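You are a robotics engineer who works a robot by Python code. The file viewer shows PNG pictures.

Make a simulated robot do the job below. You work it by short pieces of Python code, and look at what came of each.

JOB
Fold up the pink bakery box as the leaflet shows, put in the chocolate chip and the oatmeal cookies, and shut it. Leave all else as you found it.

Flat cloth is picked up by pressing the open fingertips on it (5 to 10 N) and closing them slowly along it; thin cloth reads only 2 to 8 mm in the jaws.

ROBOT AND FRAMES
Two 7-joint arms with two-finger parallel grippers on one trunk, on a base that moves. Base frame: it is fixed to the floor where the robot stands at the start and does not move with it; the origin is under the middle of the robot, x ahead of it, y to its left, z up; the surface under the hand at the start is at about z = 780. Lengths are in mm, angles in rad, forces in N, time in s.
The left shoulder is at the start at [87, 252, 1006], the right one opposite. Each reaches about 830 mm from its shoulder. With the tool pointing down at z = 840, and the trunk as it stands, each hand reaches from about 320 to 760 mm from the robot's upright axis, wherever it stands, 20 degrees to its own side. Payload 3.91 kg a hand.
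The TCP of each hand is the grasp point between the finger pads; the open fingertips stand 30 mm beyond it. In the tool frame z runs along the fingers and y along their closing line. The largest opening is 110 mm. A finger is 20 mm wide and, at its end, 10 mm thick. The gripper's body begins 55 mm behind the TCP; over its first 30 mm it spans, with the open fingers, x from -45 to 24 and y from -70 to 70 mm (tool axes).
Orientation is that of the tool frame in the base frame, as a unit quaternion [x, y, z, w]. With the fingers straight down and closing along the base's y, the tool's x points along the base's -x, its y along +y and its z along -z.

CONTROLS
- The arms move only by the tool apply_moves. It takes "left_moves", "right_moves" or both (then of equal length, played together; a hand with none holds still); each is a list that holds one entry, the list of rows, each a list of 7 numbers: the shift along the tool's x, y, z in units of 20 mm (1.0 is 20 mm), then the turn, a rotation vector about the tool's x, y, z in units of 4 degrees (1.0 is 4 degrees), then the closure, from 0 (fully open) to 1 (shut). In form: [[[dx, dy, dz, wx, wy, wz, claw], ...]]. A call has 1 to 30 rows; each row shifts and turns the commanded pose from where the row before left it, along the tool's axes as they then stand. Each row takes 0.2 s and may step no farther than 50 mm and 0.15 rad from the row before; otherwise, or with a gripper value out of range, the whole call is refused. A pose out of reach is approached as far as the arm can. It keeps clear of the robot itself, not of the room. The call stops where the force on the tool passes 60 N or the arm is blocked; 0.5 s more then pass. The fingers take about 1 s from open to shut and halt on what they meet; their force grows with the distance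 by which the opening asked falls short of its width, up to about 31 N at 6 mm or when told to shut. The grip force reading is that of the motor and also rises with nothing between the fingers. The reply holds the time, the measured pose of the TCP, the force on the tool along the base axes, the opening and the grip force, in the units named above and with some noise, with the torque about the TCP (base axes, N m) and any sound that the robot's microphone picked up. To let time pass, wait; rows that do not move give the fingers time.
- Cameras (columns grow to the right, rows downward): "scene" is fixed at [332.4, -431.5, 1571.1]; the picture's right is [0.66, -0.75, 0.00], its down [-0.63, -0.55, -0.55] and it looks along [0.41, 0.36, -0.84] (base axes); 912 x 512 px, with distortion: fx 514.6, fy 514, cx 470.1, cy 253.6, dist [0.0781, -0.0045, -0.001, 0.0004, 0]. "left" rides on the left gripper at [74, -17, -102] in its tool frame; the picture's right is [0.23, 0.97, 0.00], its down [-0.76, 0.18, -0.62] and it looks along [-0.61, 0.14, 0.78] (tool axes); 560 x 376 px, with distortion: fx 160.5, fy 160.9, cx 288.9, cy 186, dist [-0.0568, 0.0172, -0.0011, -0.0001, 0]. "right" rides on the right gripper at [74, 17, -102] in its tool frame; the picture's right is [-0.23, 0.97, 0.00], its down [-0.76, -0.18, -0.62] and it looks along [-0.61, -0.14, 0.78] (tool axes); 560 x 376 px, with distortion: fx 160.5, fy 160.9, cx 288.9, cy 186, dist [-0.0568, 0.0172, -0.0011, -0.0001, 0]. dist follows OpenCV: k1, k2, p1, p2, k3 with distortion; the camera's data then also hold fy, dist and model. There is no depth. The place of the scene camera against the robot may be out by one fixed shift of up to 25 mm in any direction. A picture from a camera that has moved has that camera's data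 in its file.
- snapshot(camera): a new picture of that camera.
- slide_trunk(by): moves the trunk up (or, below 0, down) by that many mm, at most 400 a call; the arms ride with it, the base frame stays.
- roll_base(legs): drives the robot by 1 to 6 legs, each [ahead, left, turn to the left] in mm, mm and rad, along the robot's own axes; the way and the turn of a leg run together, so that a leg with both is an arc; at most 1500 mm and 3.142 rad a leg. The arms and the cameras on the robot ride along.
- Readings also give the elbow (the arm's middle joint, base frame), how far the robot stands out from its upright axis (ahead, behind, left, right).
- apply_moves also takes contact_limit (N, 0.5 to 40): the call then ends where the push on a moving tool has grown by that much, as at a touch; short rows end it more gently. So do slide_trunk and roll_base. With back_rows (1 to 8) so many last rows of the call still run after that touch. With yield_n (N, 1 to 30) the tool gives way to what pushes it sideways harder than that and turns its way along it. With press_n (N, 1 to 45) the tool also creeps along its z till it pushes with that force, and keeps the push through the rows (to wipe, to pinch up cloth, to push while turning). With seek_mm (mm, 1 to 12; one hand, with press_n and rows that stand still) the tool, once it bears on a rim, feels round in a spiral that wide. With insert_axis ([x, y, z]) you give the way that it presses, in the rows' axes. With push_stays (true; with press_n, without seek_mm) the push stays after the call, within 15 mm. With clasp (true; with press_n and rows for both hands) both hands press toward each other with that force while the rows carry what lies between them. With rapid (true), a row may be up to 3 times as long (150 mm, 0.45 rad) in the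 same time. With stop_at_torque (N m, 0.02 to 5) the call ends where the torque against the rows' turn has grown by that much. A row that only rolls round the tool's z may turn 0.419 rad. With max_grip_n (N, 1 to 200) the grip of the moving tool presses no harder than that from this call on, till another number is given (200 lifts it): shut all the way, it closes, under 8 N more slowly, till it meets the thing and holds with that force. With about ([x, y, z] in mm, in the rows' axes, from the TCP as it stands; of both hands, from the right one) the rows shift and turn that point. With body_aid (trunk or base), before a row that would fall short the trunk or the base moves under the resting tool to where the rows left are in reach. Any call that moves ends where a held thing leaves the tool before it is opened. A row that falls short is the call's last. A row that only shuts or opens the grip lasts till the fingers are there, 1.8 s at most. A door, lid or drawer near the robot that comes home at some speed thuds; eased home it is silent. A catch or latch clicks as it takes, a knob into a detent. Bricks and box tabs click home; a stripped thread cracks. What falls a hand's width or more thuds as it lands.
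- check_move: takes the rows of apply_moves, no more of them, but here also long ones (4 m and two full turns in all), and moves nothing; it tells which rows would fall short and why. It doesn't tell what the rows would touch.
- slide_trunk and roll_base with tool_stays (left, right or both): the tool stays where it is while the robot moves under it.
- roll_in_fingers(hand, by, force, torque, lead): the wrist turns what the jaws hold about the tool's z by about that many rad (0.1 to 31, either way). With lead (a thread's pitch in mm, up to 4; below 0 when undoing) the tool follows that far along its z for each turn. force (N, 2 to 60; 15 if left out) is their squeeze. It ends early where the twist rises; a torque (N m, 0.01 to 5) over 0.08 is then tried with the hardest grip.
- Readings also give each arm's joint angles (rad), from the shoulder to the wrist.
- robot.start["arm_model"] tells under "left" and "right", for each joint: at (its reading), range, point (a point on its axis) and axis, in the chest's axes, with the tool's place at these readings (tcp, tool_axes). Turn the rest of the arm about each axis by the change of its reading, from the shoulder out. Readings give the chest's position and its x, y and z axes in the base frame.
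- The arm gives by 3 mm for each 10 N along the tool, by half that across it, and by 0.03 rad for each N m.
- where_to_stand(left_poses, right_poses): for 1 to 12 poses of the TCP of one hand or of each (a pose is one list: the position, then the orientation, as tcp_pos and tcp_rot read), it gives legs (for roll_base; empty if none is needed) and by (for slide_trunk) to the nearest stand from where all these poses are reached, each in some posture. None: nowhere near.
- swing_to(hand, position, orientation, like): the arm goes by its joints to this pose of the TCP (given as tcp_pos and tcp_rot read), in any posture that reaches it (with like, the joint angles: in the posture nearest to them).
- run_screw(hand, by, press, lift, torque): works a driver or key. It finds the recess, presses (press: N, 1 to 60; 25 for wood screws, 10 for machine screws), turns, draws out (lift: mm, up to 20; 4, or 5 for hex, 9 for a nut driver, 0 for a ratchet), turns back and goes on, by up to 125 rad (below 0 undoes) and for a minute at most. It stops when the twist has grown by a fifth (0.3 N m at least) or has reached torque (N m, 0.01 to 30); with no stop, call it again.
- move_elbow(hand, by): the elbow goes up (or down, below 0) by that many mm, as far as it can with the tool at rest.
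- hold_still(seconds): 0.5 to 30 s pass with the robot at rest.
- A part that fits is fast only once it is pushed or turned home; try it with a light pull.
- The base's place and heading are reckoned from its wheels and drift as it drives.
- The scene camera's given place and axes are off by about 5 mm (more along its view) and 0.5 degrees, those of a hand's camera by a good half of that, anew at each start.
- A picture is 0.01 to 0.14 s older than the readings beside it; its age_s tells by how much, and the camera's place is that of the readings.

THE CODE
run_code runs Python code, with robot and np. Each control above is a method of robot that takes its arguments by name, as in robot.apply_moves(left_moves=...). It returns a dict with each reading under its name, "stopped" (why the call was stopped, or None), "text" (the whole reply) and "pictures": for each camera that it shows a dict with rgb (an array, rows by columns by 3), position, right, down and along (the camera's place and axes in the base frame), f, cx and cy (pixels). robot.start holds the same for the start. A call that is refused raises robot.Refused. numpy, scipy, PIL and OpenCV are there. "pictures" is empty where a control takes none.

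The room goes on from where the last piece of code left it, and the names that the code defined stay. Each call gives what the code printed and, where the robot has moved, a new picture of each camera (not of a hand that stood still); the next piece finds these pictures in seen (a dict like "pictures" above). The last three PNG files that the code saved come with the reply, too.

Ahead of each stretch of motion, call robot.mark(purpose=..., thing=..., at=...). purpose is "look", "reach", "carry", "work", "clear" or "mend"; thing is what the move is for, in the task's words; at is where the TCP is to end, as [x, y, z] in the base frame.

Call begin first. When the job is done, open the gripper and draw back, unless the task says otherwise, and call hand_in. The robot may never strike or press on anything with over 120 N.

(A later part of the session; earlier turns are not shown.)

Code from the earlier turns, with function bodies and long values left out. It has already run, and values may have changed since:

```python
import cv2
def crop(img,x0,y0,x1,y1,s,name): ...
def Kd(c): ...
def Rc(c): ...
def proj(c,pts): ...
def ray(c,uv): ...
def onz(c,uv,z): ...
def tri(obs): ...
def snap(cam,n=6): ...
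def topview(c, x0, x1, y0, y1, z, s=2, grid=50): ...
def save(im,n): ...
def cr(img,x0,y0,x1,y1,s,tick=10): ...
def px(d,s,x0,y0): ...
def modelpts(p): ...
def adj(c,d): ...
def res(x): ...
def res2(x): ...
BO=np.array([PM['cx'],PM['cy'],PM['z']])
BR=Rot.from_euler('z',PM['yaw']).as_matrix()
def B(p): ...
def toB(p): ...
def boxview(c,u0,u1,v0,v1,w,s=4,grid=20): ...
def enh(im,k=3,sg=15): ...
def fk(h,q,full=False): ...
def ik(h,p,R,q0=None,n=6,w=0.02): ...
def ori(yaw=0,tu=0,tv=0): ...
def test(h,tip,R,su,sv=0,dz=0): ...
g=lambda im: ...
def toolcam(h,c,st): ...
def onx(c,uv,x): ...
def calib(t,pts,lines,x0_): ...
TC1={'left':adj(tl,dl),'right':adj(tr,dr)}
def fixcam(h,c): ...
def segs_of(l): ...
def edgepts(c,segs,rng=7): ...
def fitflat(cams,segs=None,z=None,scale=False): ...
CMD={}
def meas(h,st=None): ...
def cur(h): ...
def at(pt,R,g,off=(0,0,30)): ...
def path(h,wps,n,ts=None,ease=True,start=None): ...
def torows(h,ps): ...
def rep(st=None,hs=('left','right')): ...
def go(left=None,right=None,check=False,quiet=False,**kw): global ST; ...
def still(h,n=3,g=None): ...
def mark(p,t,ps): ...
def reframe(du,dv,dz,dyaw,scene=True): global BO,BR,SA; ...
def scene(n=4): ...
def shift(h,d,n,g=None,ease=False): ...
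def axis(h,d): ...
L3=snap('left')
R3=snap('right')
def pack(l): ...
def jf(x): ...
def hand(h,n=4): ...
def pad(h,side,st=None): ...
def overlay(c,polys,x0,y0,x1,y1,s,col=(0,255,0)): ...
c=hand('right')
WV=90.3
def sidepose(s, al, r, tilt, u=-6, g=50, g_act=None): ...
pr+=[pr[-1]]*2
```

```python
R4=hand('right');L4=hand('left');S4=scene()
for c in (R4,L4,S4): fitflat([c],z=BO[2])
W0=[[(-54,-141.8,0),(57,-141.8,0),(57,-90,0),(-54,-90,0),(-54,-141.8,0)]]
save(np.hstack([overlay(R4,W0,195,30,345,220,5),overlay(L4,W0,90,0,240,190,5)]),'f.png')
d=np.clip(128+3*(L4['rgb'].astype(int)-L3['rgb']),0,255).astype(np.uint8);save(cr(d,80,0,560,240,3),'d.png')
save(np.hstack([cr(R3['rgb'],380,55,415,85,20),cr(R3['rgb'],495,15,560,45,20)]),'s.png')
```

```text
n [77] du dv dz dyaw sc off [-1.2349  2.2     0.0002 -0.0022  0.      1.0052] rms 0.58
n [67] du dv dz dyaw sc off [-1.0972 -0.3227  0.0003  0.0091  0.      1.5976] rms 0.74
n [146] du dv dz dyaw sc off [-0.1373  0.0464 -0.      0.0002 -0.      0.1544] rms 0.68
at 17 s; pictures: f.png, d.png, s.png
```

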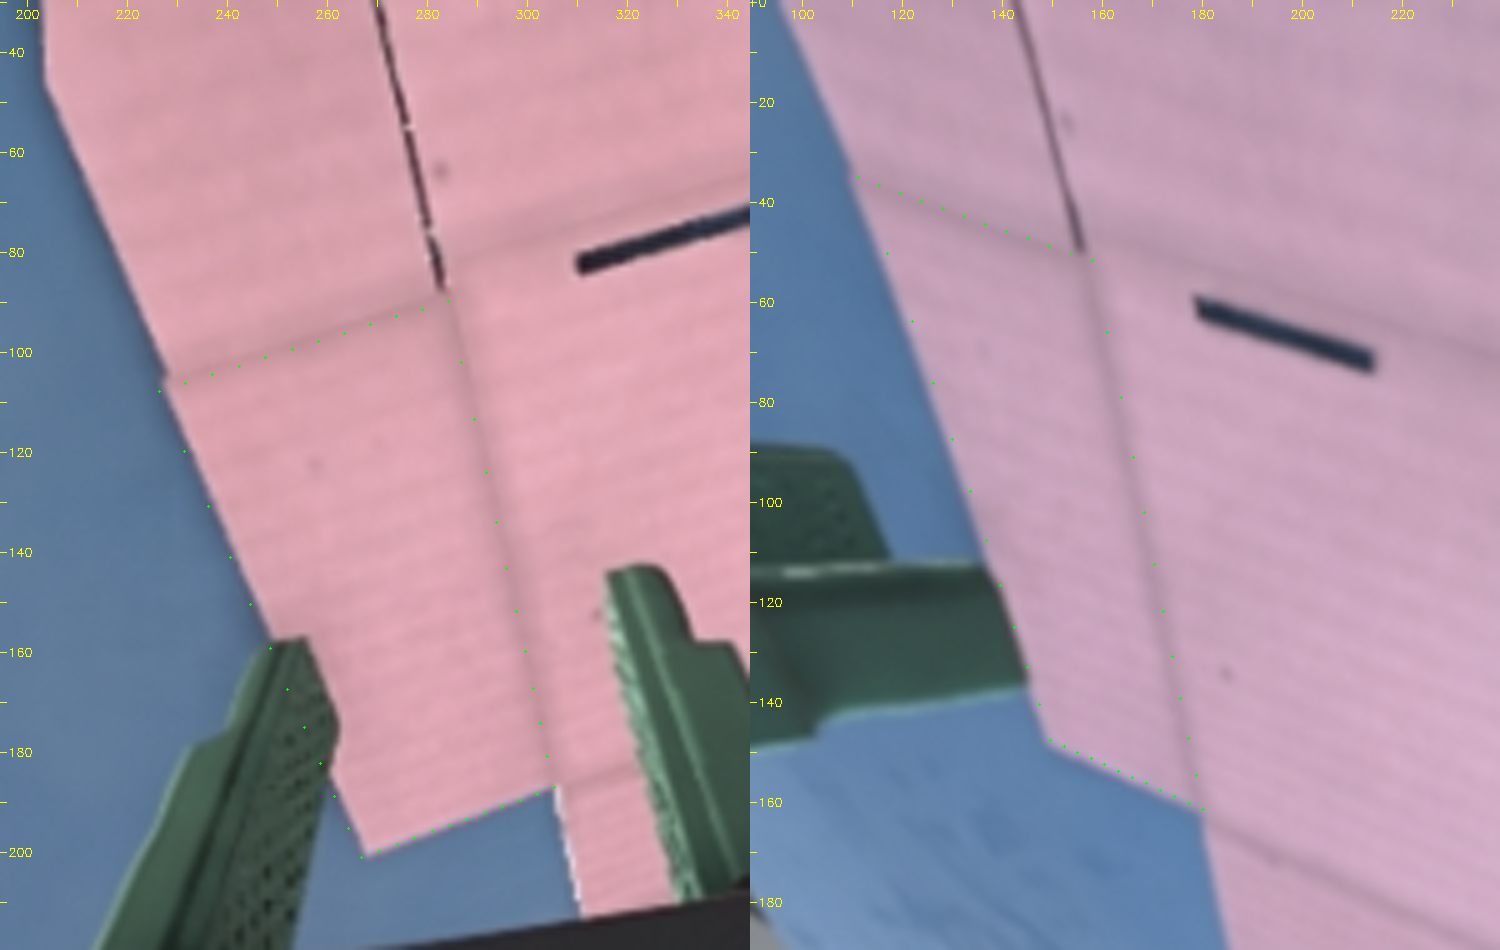

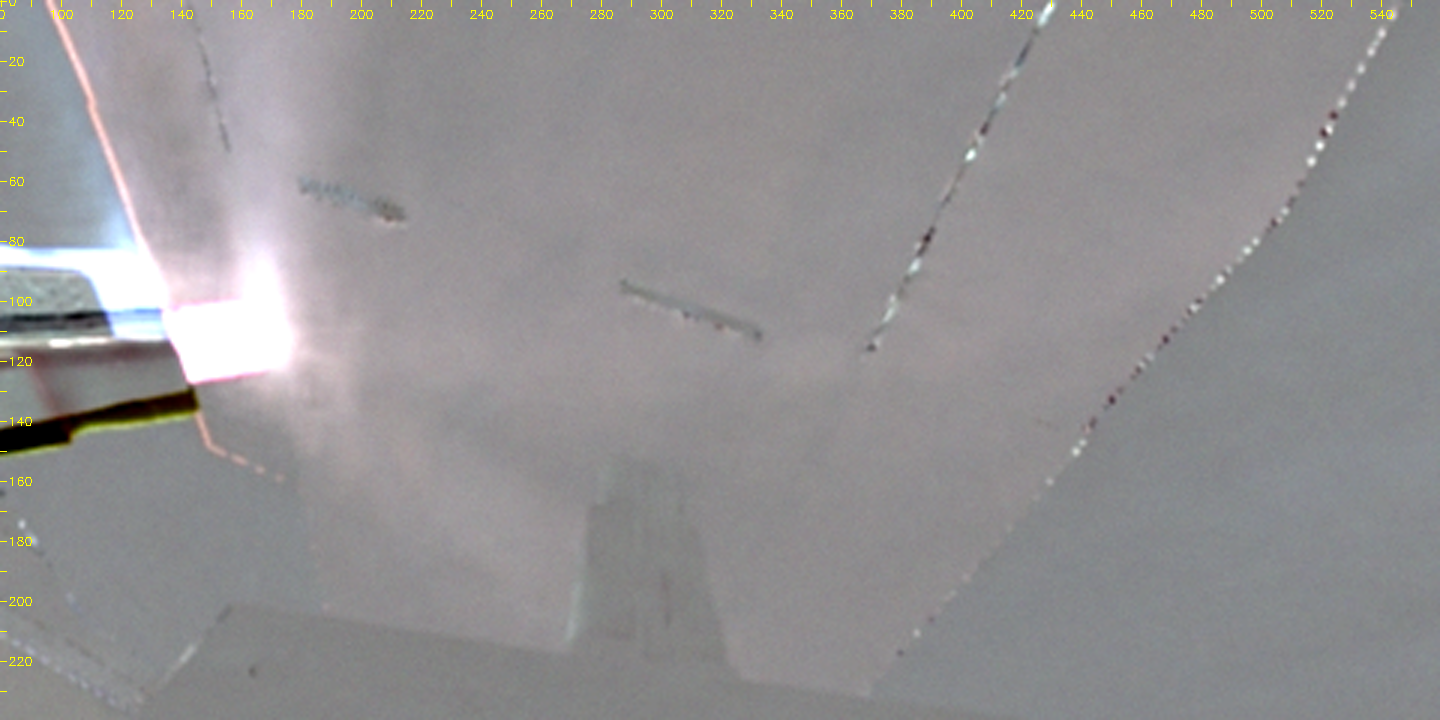

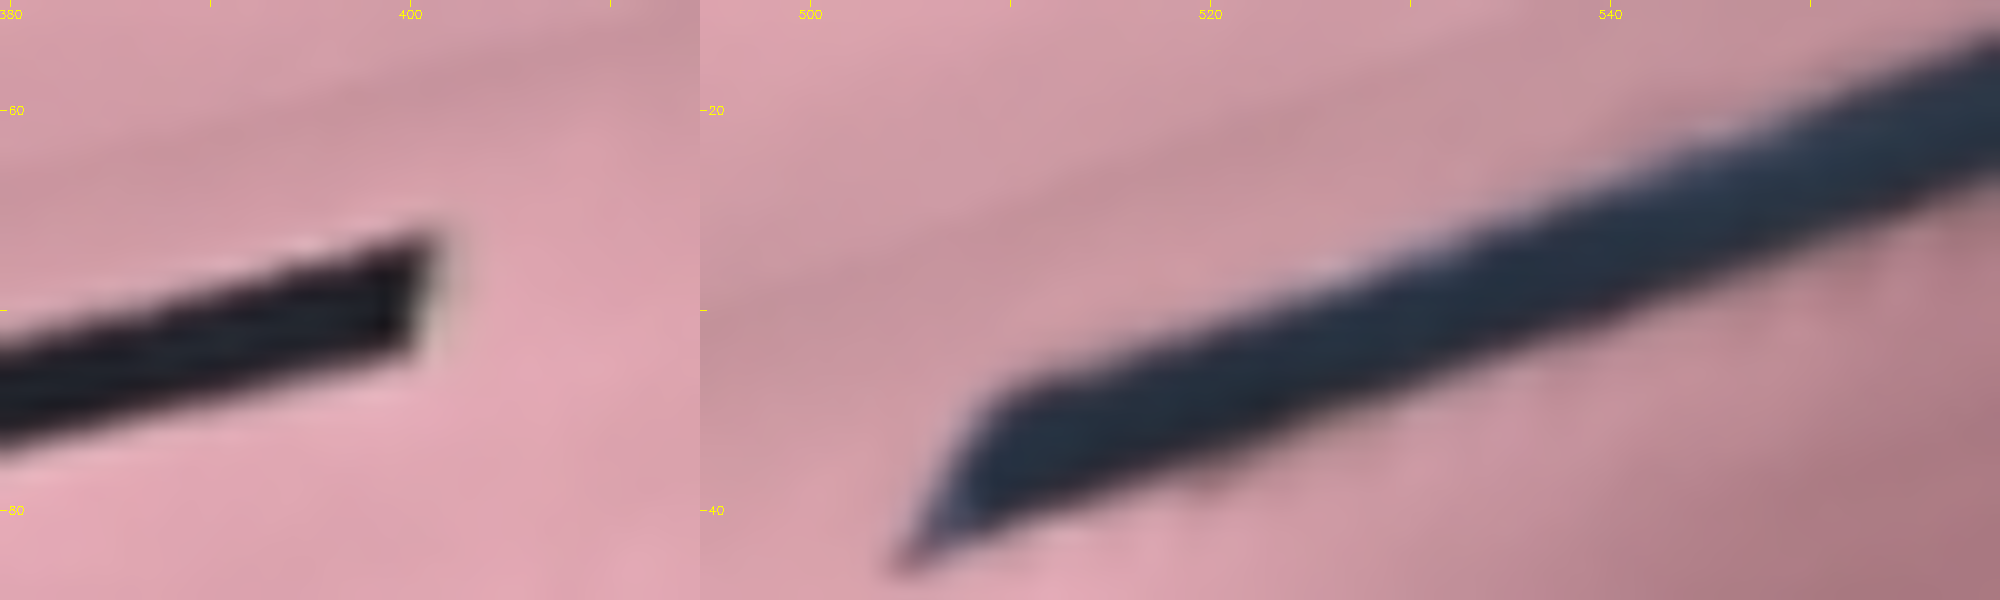

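```python
CMD['right']=meas('right')
def pp_(v,w,tilt,g,s=-1,u=-6): return at([u,v,w],ori(0,0,-s*tilt),g,(0,s*(g+1)/2,30))
pr=path('right',[pp_(-144,8,5,70),pp_(-145,-1.5,2,70)],6)+[pp_(v,-1.7,2,70) for v in (-144,-142.5,-141,-139.8,-138.8,-138)];pr+=[pr[-1]]*3
mark('mend','pink bakery box: catch the right side wall edge again',pr)
go(right=pr);print(pad('right',-1))
R5=hand('right');save(overlay(R5,W0,200,70,380,220,6),'f.png')
```

```text
t 20.0 stopped: None ["right joints allow a turn about the tool's z of: [1.92, -4.014]"]
  left tip [-4.1 51.3  0.8] err [ 0.  -0.2  0. ] [ 0.002 -0.002  0.   ] F [-1.1  1.9 14.2] T [ 0.03  0.   -0.01] g 0.1 24.1
  right tip [  -5.6 -106.     0.3] err [ 0.4 -3.2  0.8] [-0.011 -0.    -0.003] F [-2.4 -8.9  4.6] T [-0.31  0.07 -0.01] g 70.1 3.1
[  -5.69431471 -141.04667722   -0.54953186]
at 20 s; pictures: scene, right, f.png
```

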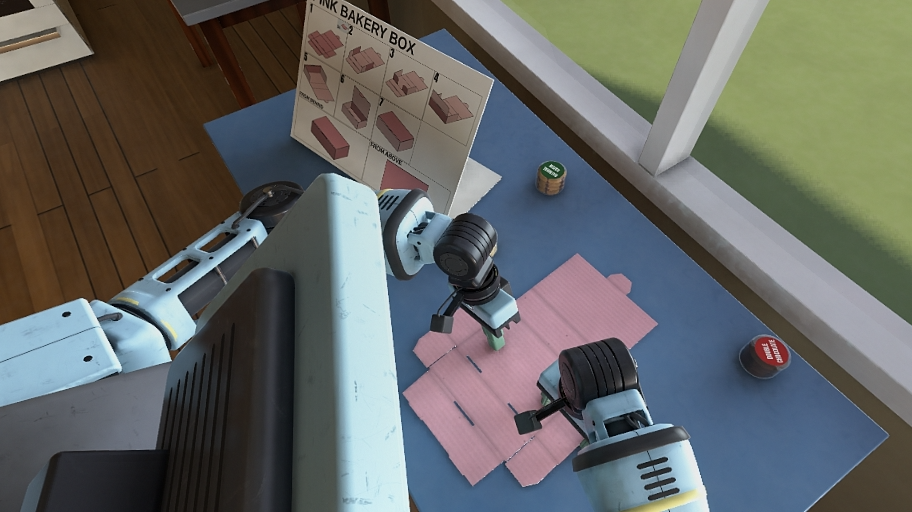

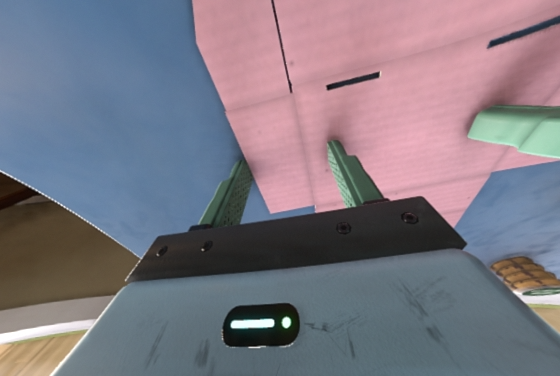

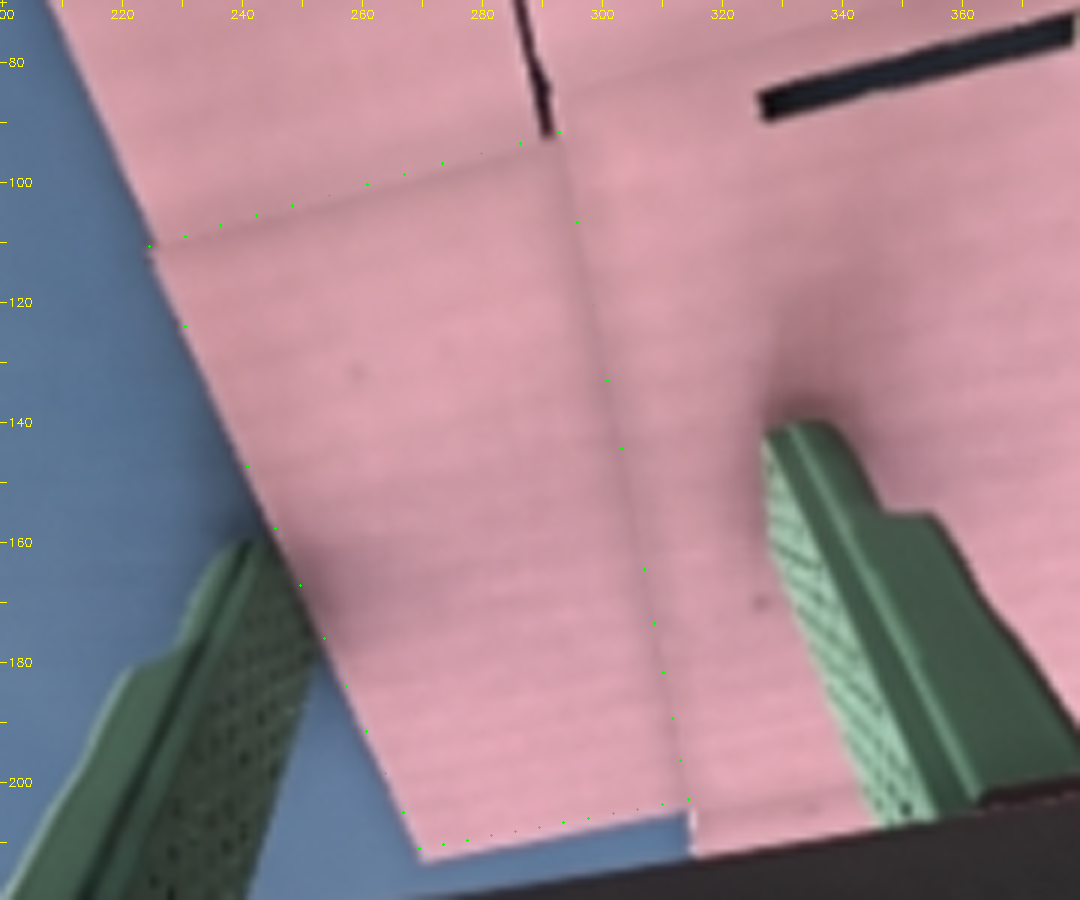

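```python
pr=[pp_(v,w,t,70) for v,w,t in [(-138,-0.7,2),(-137.9,0.5,2.2),(-137.8,2,2.6),(-137.6,3.8,3.2),(-137.4,6,4)]];pr+=[pr[-1]]*2
mark('work','pink bakery box: fold up the right side wall',pr)
go(right=pr);print(pad('right',-1))
def wallpoly(s,al,ear=0):
    a=np.radians(al);e=np.radians(ear);w=np.array([0,s*np.cos(a),np.sin(a)]);n=np.array([0,-s*np.sin(a),np.cos(a)]);ed=np.array([-np.cos(e),0,0])+np.sin(e)*n
    f=np.array([-54,s*WV,-.9]);b=np.array([57,s*WV,-.9])
    return [[f,f+51.3*w,b+51.3*w,b,f],[f+3*w,f+3*w+60.5*ed,f+40*w+60.5*ed,f+50*w+38*ed,f+50*w]]
R5=hand('right');L5=hand('left');save(np.hstack([overlay(R5,wallpoly(-1,0),195,30,345,220,5),overlay(L5,wallpoly(-1,0),90,0,240,190,5)]),'f.png')
```

```text
t 21.5 stopped: None ["right joints allow a turn about the tool's z of: [1.92, -4.014]"]
  left tip [-4.  51.6  0.8] err [0.2 0.1 0. ] [ 0.002 -0.    -0.002] F [-0.7  2.4 15.5] T [0.04 0.05 0.  ] g 0.1 23.6
  right tip [  -4.4 -105.1    6.4] err [ 1.5 -2.9 -2. ] [-0.009 -0.003 -0.003] F [ 0.1 -7.7  0.3] T [-0.23 -0.02  0.01] g 70.1 4.1
[  -4.45274172 -140.12007475    4.32212904]
at 22 s; pictures: scene, right, f.png
```

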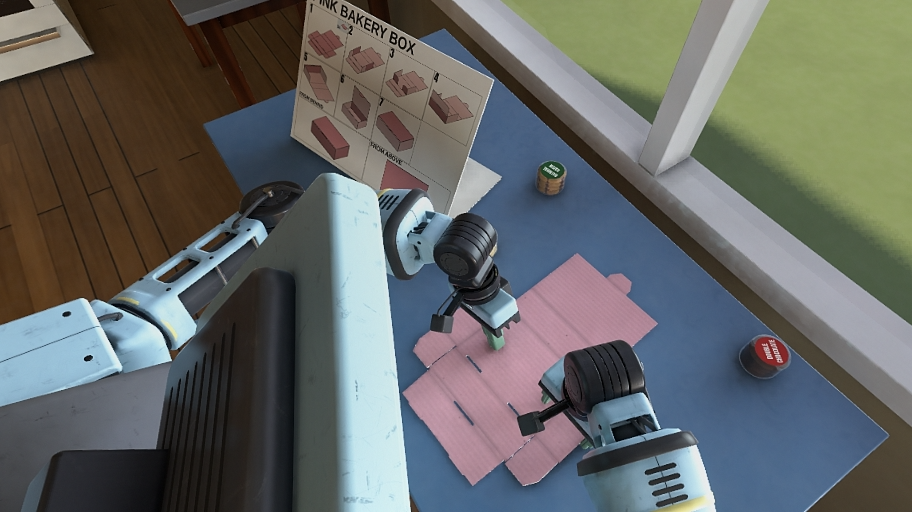

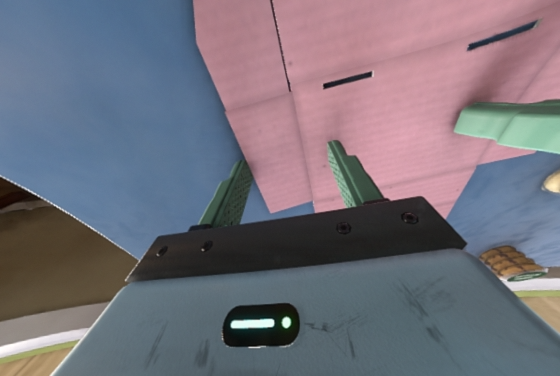

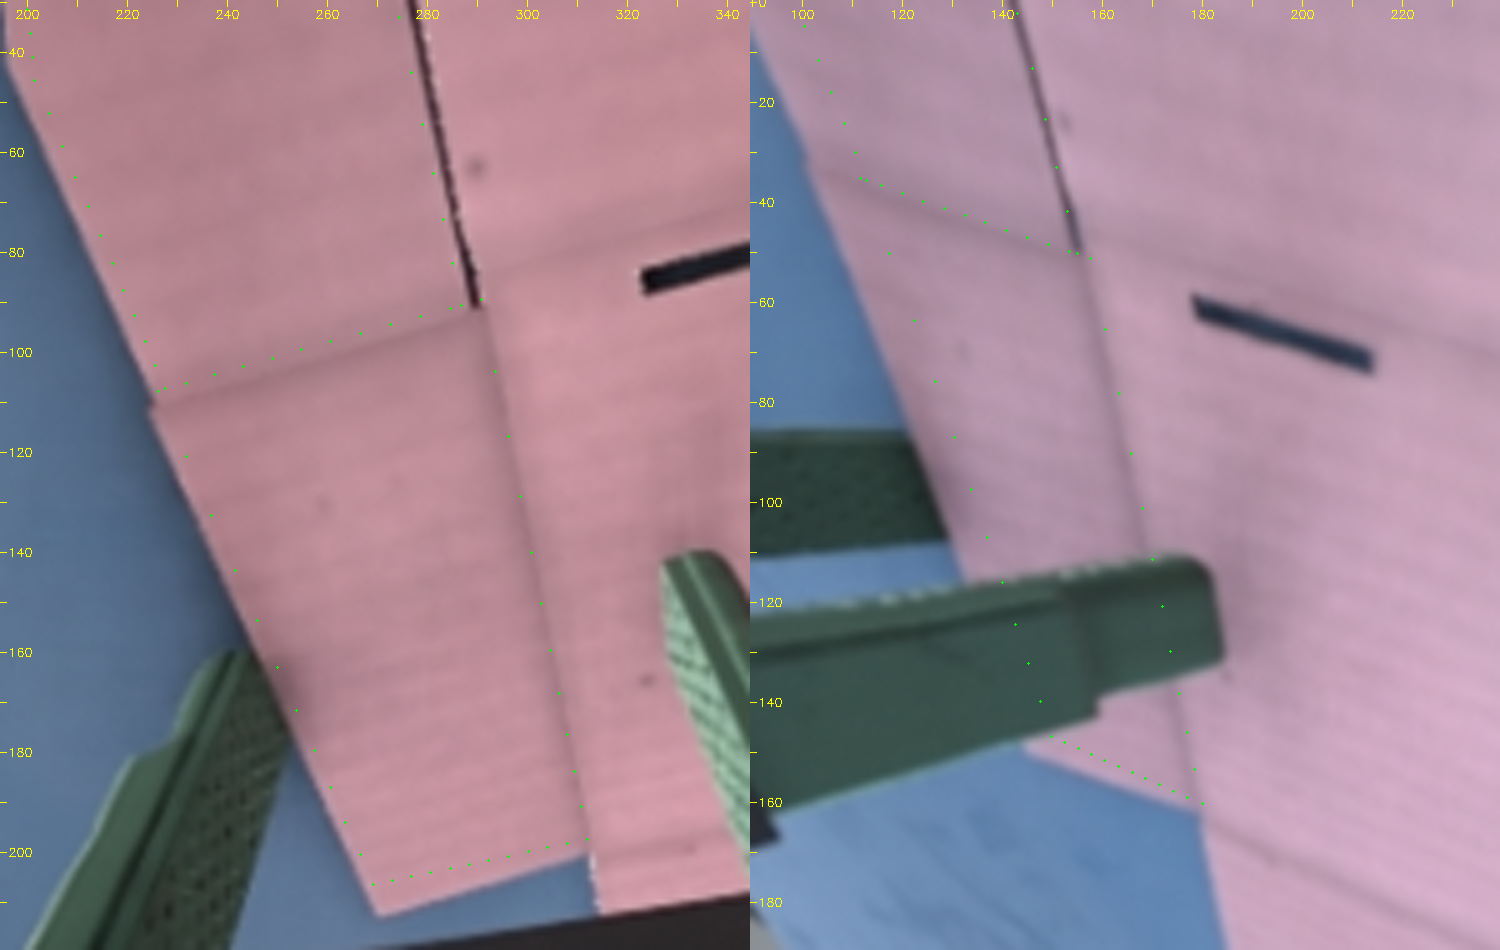

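```python
def sp(s,al,r,t,g=70,u=-6): return sidepose(s,al,r,t,u=u,g=g,g_act=g+1)
pr=[sp(-1,a,r,t) for a,r,t in [(11,47.5,5),(15,47.4,6.5),(20,47.3,8.5),(26,47.2,11),(32,47.1,13.5),(38,47,16),(44,47,18),(50,46.5,20),(55,46,22)]];pr+=[pr[-1]]*2
go(right=pr);print(pad('right',-1))
```

```text
t 23.9 stopped: None ["right joints allow a turn about the tool's z of: [1.92, -4.014]"]
  left tip [-3.9 51.9  0.8] err [0.2 0.4 0. ] [ 0.002 -0.    -0.002] F [-1.5  1.6 14.2] T [ 0.01  0.08 -0.04] g 0.1 24.0
  right tip [ -5.8 -84.2  47.1] err [ 0.3 -0.4 -3.1] [-0.003  0.002  0.005] F [ 0.7 -1.5 -0.5] T [-0.02 -0.05  0.03] g 69.2 0.9
[  -5.69309007 -116.35349897   34.26481365]
at 24 s; pictures: scene, right
```

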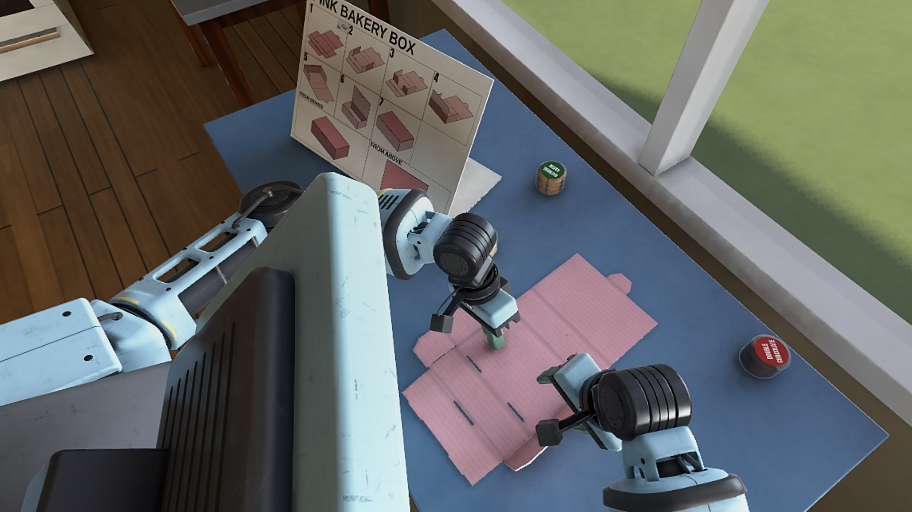

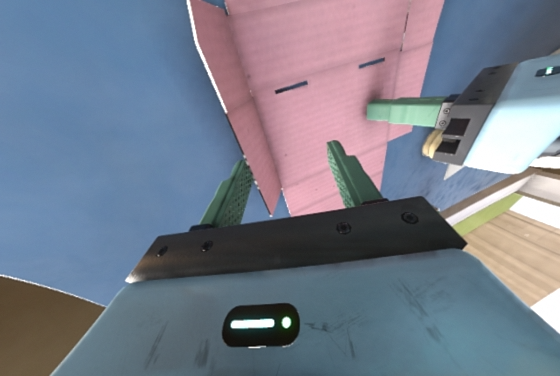

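```python
pr=[sp(-1,a,r,t,g) for a,r,t,g in [(63,45,23,64),(74,44,24,57),(86,43,25,50),(98,43,26,45),(110,43,27,45),(118,43,27,45),(122,43,27,45),(122,43,27,45),(122,43,27,45),(116,43,27,45),(104,43,26,45),(92,43,25,45),(82,43,25,45)]];pr+=[pr[-1]]*2
mark('work','pink bakery box: fold up the right side wall',pr)
go(right=pr);print(pad('right',-1))
R5=hand('right');L5=hand('left');save(np.hstack([overlay(R5,wallpoly(-1,90),195,0,345,230,4),overlay(L5,wallpoly(-1,90),40,0,240,230,4)]),'f.png')
```

```text
t 27.1 stopped: None ["right joints allow a turn about the tool's z of: [1.92, -4.014]"]
  left tip [-3.9 51.9  0.9] err [0.2 0.4 0. ] [ 0.    -0.    -0.002] F [-1.   1.5 14.5] T [ 0.05  0.07 -0.01] g 0.1 24.4
  right tip [ -6.  -73.6  50.7] err [ 0.   1.8 -0.9] [0.003 0.    0.004] F [0.7 0.1 0. ] T [-0.03 -0.   -0.01] g 44.5 0.3
[ -5.97168929 -93.72079917  41.27435262]
at 27 s; pictures: scene, right, f.png
```

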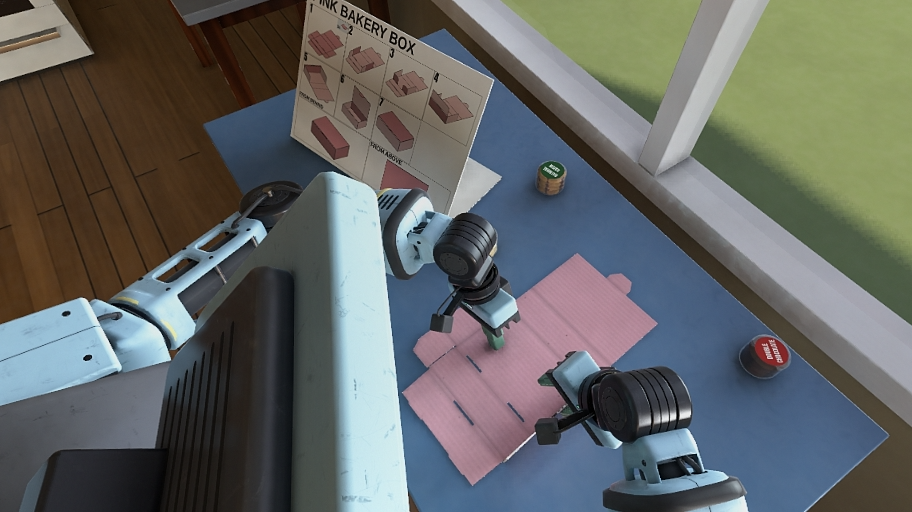

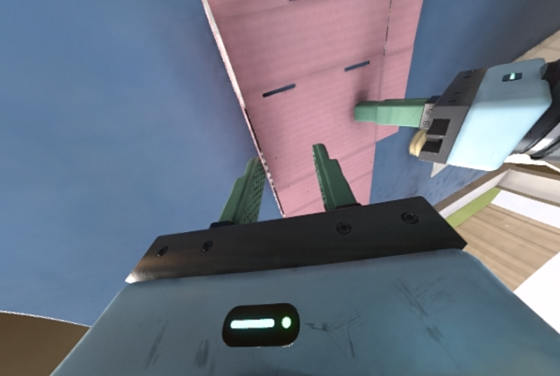

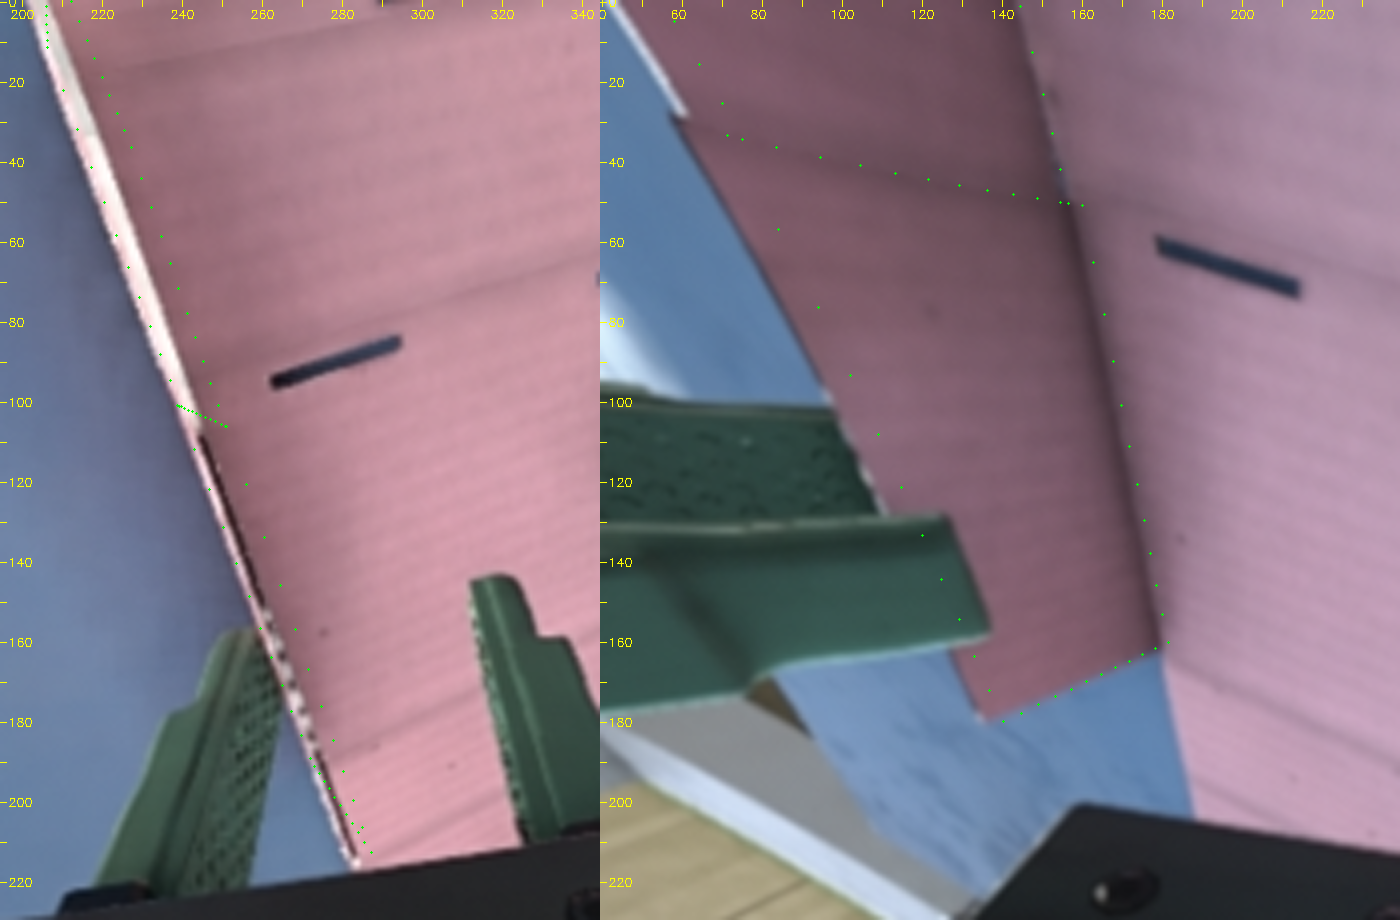

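```python
def P1(uv,s,x0,y0): return ((uv[0]+.5)/s-.5+x0,(uv[1]+.5)/s-.5+y0)
def onplane(c,uv,ax,val):
    v=ray(c,uv)@BR;p=toB(c['position']);return p+v*((val-p[ax])/v[:,ax])[:,None]
p,e=tri([(R5,P1((202,432),4,195,0)),(L5,P1((72,117),4,40,0))]);print(toB(p),e)
print(onplane(L5,[P1((72,117),4,40,0)],0,-54),onplane(L5,[P1((385,720),4,40,0)],0,57))
print(onplane(R5,[P1((202,432),4,195,0),P1((356,860),4,195,0),P1((254,630),4,195,0)],2,52))
print(onplane(L5,[P1((72,117),4,40,0),P1((385,720),4,40,0)],1,-90))
print(onplane(R5,[P1((272,383),4,195,0),P1((400,341),4,195,0)],2,0),onplane(L5,[P1((557,243),4,40,0),P1((700,291),4,40,0)],2,0))
print(toB(R5['position']))
```

```text
[-54.36756606 -94.98060947  52.6562128 ] [np.float64(0.37611128536091143), np.float64(0.3761112853610891)]
[[-54.         -94.92990347  52.72936983]] [[ 57.         -93.7806811   52.30163415]]
[[-54.65021679 -94.9049035   52.        ]
 [ 55.19136701 -95.19633339  52.        ]
 [-17.62741602 -98.60344476  52.        ]]
[[-54.52914445 -90.          54.9010362 ]
 [ 54.11053844 -90.          53.98793276]]
[[-52.22747873 -66.72437783   0.        ]
 [-52.40175944 -30.89106876   0.        ]] [[-51.73727778 -69.45474725   0.        ]
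 [-51.23268842 -32.73357346   0.        ]]
[ -72.55332673 -113.12246692  172.77234958]
at 27 s; pictures: none, as the robot has not moved
```

```python
pr=[sp(-1,a,r,t,g) for a,r,t,g in [(74,43,25,45),(64,43,25,45),(58,43,25,45)]];pr+=[pr[-1]]*2
mark('look','pink bakery box: spring-back of the right side wall',pr)
go(right=pr);print(pad('right',-1))
R5=hand('right');L5=hand('left');save(np.hstack([overlay(R5,wallpoly(-1,75),195,0,345,230,4),overlay(L5,wallpoly(-1,75),40,0,240,230,4)]),'f.png')
```

```text
t 28.2 stopped: None ["right joints allow a turn about the tool's z of: [1.92, -4.014]"]
  left tip [-3.9 51.9  0.9] err [0.2 0.4 0. ] [ 0.    -0.    -0.002] F [-0.9  0.3 14.2] T [-0.01  0.05  0.01] g 0.1 24.4
  right tip [ -6.2 -90.   45.2] err [-0.1  2.2 -0.4] [0.004 0.    0.006] F [-0.4 -0.4 -0.1] T [ 0.01 -0.01  0.01] g 44.5 0.2
[  -6.10737383 -110.08760932   35.65977959]
at 28 s; pictures: scene, right, f.png
```

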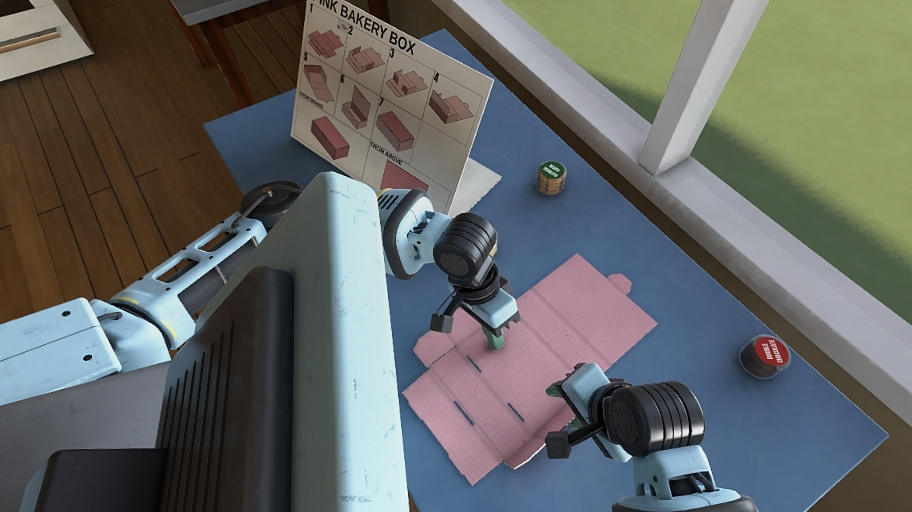

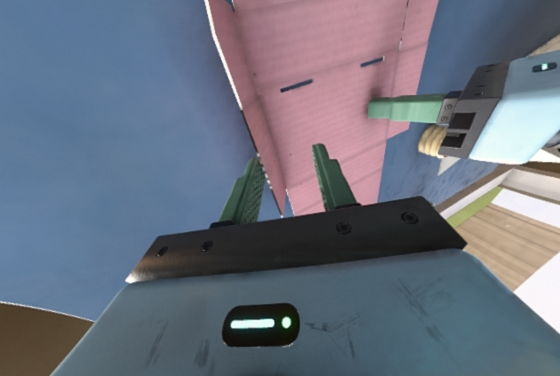

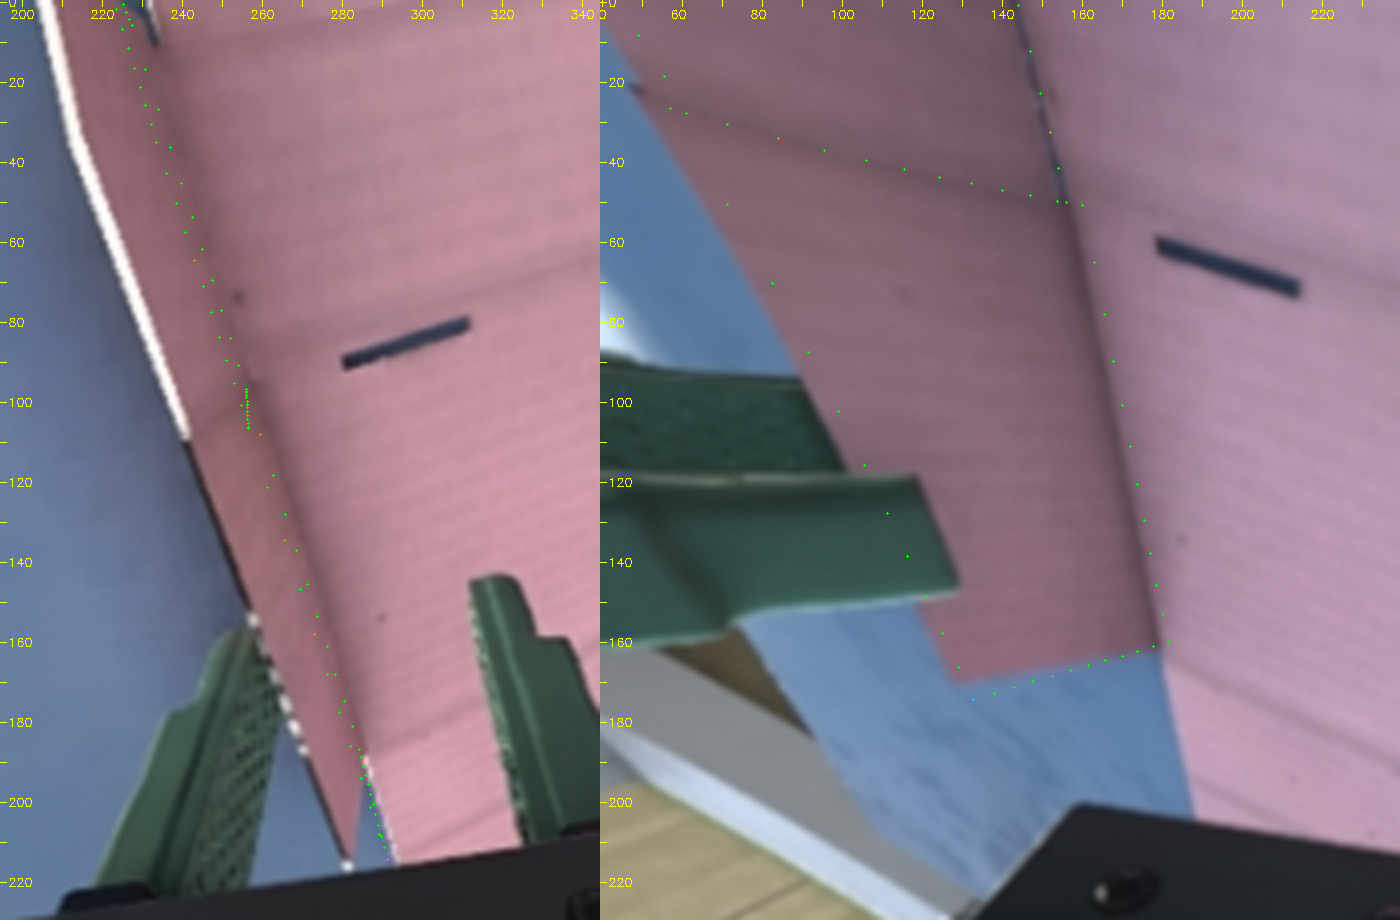

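```python
for a,b in (((188,440),(40,90)),((348,866),(355,683))):
    p,e=tri([(R5,P1(a,4,195,0)),(L5,P1(b,4,40,0))]);q=toB(p);print(q,e,np.degrees(np.arctan2(q[2]+.9,-q[1]-WV)))
save(cr(R5['rgb'],235,135,295,205,14),'f.png')
```

```text
[ -54.51248387 -113.49288081   46.12654809] [np.float64(0.3747312650185856), np.float64(0.37473126501851256)] 63.748085316430235
[  56.77543376 -113.5885559    45.72765295] [np.float64(0.977173767215815), np.float64(0.9771737672157321)] 63.45979607537291
at 28 s; pictures: f.png
```

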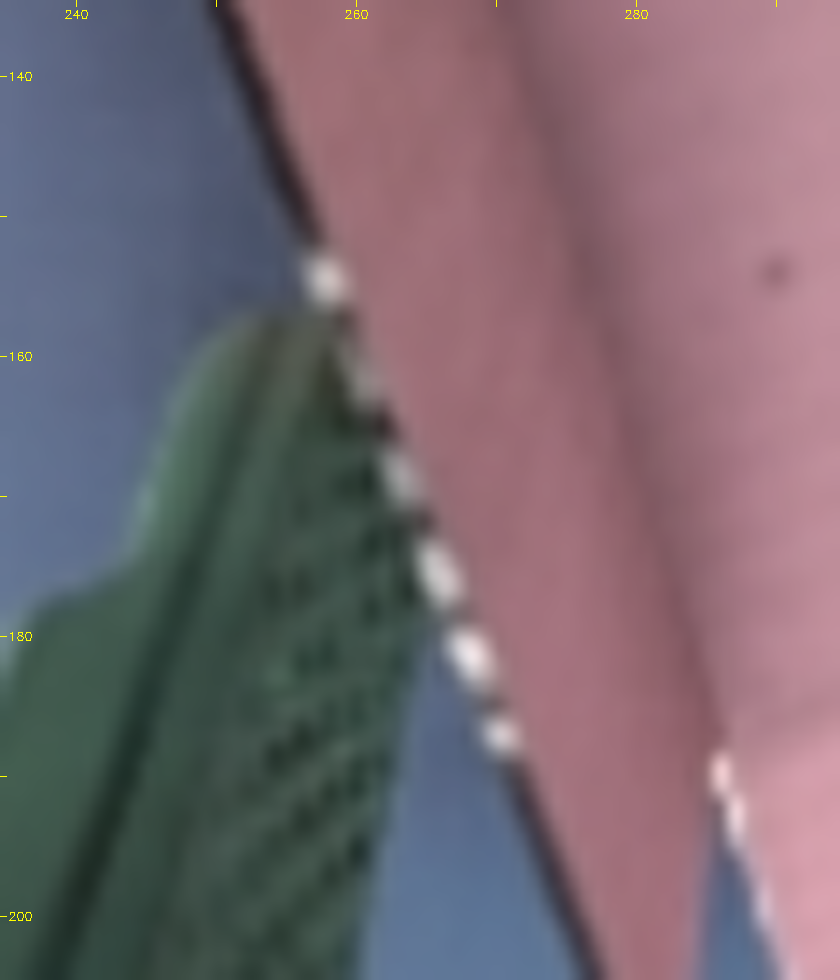

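```python
pr=[sp(-1,a,r,t,g) for a,r,t,g in [(66,43,25,45),(82,43,25,45),(100,43,25,45),(118,43,24,45),(132,43,23,45)]]
mark('work','pink bakery box: crease the right side wall',pr)
go(right=pr)
pr=[sp(-1,a,r,t,g) for a,r,t,g in [(138,43,22,45),(144,43,21,45),(150,44,20,45),(155,44,19,45),(160,44,18,45),(163,44,18,45)]];pr+=[pr[-1]]*3
go(right=pr,contact_limit=8);print(pad('right',-1))
ST=robot.hold_still(seconds=2);rep()
```

```text
t 29.6 stopped: None ["right joints allow a turn about the tool's z of: [1.745, -4.014]"]
  left tip [-3.8 51.9  0.9] err [0.3 0.5 0. ] [ 0.    -0.    -0.002] F [-0.9  0.8 14.5] T [0.01 0.05 0.  ] g 0.1 23.7
  right tip [ -5.2 -39.7  39.8] err [ 0.9  0.7 -0.5] [0.    0.002 0.002] F [-0.4 -0.1  0.8] T [-0.06  0.   -0.04] g 44.6 0.3
t 31.1 stopped: stopped in row 5 (right hand): the force on the tool changed by as much as was asked; the commanded pose now lies on the row's line, as far along as the tool got ["right joints allow a turn about the tool's z of: [1.745, -4.014]", "stopped in row 5 (right hand): the force on the tool changed by as much as was asked; the commanded pose now lies on the row's line, as far along as the tool got"]
  left tip [-3.8 51.9  0.9] err [0.3 0.5 0. ] [ 0.    -0.    -0.002] F [-0.9  1.2 13.5] T [ 0.03  0.05 -0.02] g 0.1 23.8
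  right tip [ -4.6 -30.8  30.4] err [0. 0. 0.] [0. 0. 0.] F [ 1.  -3.   1.6] T [-0.11 -0.02  0.01] g 44.9 1.3
[ -4.59293967 -51.96203575  23.07611724]
t 33.1 stopped: None []
  left tip [-3.8 51.9  0.9] err [0.3 0.5 0. ] [ 0.    -0.    -0.002] F [-1.8  0.7 15. ] T [-0.02  0.06 -0.02] g 0.1 24.5
  right tip [ -4.7 -30.8  30.5] err [-0.1  0.1  0.1] [-0.004  0.001  0.002] F [ 1.1 -2.4  2.1] T [-0.11 -0.05  0.  ] g 44.9 0.3
at 33 s; pictures: scene, right
```

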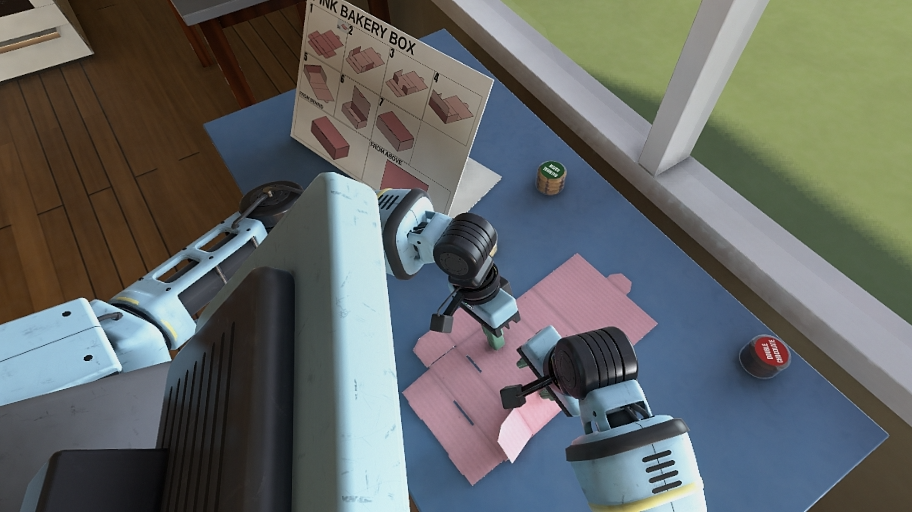

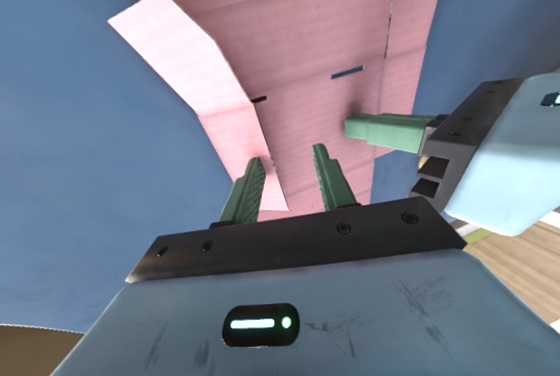

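```python
pr=[sp(-1,a,r,t,g) for a,r,t,g in [(140,44,21,45),(122,44,22,45),(102,44,23,45),(84,44,24,45),(72,44,25,45),(66,44,25,45)]];pr+=[pr[-1]]*2
go(right=pr);print(pad('right',-1))
R5=hand('right');L5=hand('left');save(np.hstack([overlay(R5,wallpoly(-1,90),195,0,345,230,4),overlay(L5,wallpoly(-1,90),40,0,240,230,4)]),'f.png')
```

```text
t 34.8 stopped: None ["right joints allow a turn about the tool's z of: [1.92, -4.014]"]
  left tip [-3.8 51.9  0.9] err [0.3 0.5 0. ] [ 0.    -0.    -0.002] F [-1.3  0.7 14.8] T [0.04 0.03 0.04] g 0.1 24.4
  right tip [ -7.8 -85.9  47.5] err [-1.8  1.4 -1.7] [ 0.001 -0.001 -0.001] F [ 0.1  0.5 -0.1] T [ 0.02 -0.02  0.  ] g 44.7 0.0
[  -7.81312111 -106.13677057   38.04585464]
at 35 s; pictures: scene, right, f.png
```

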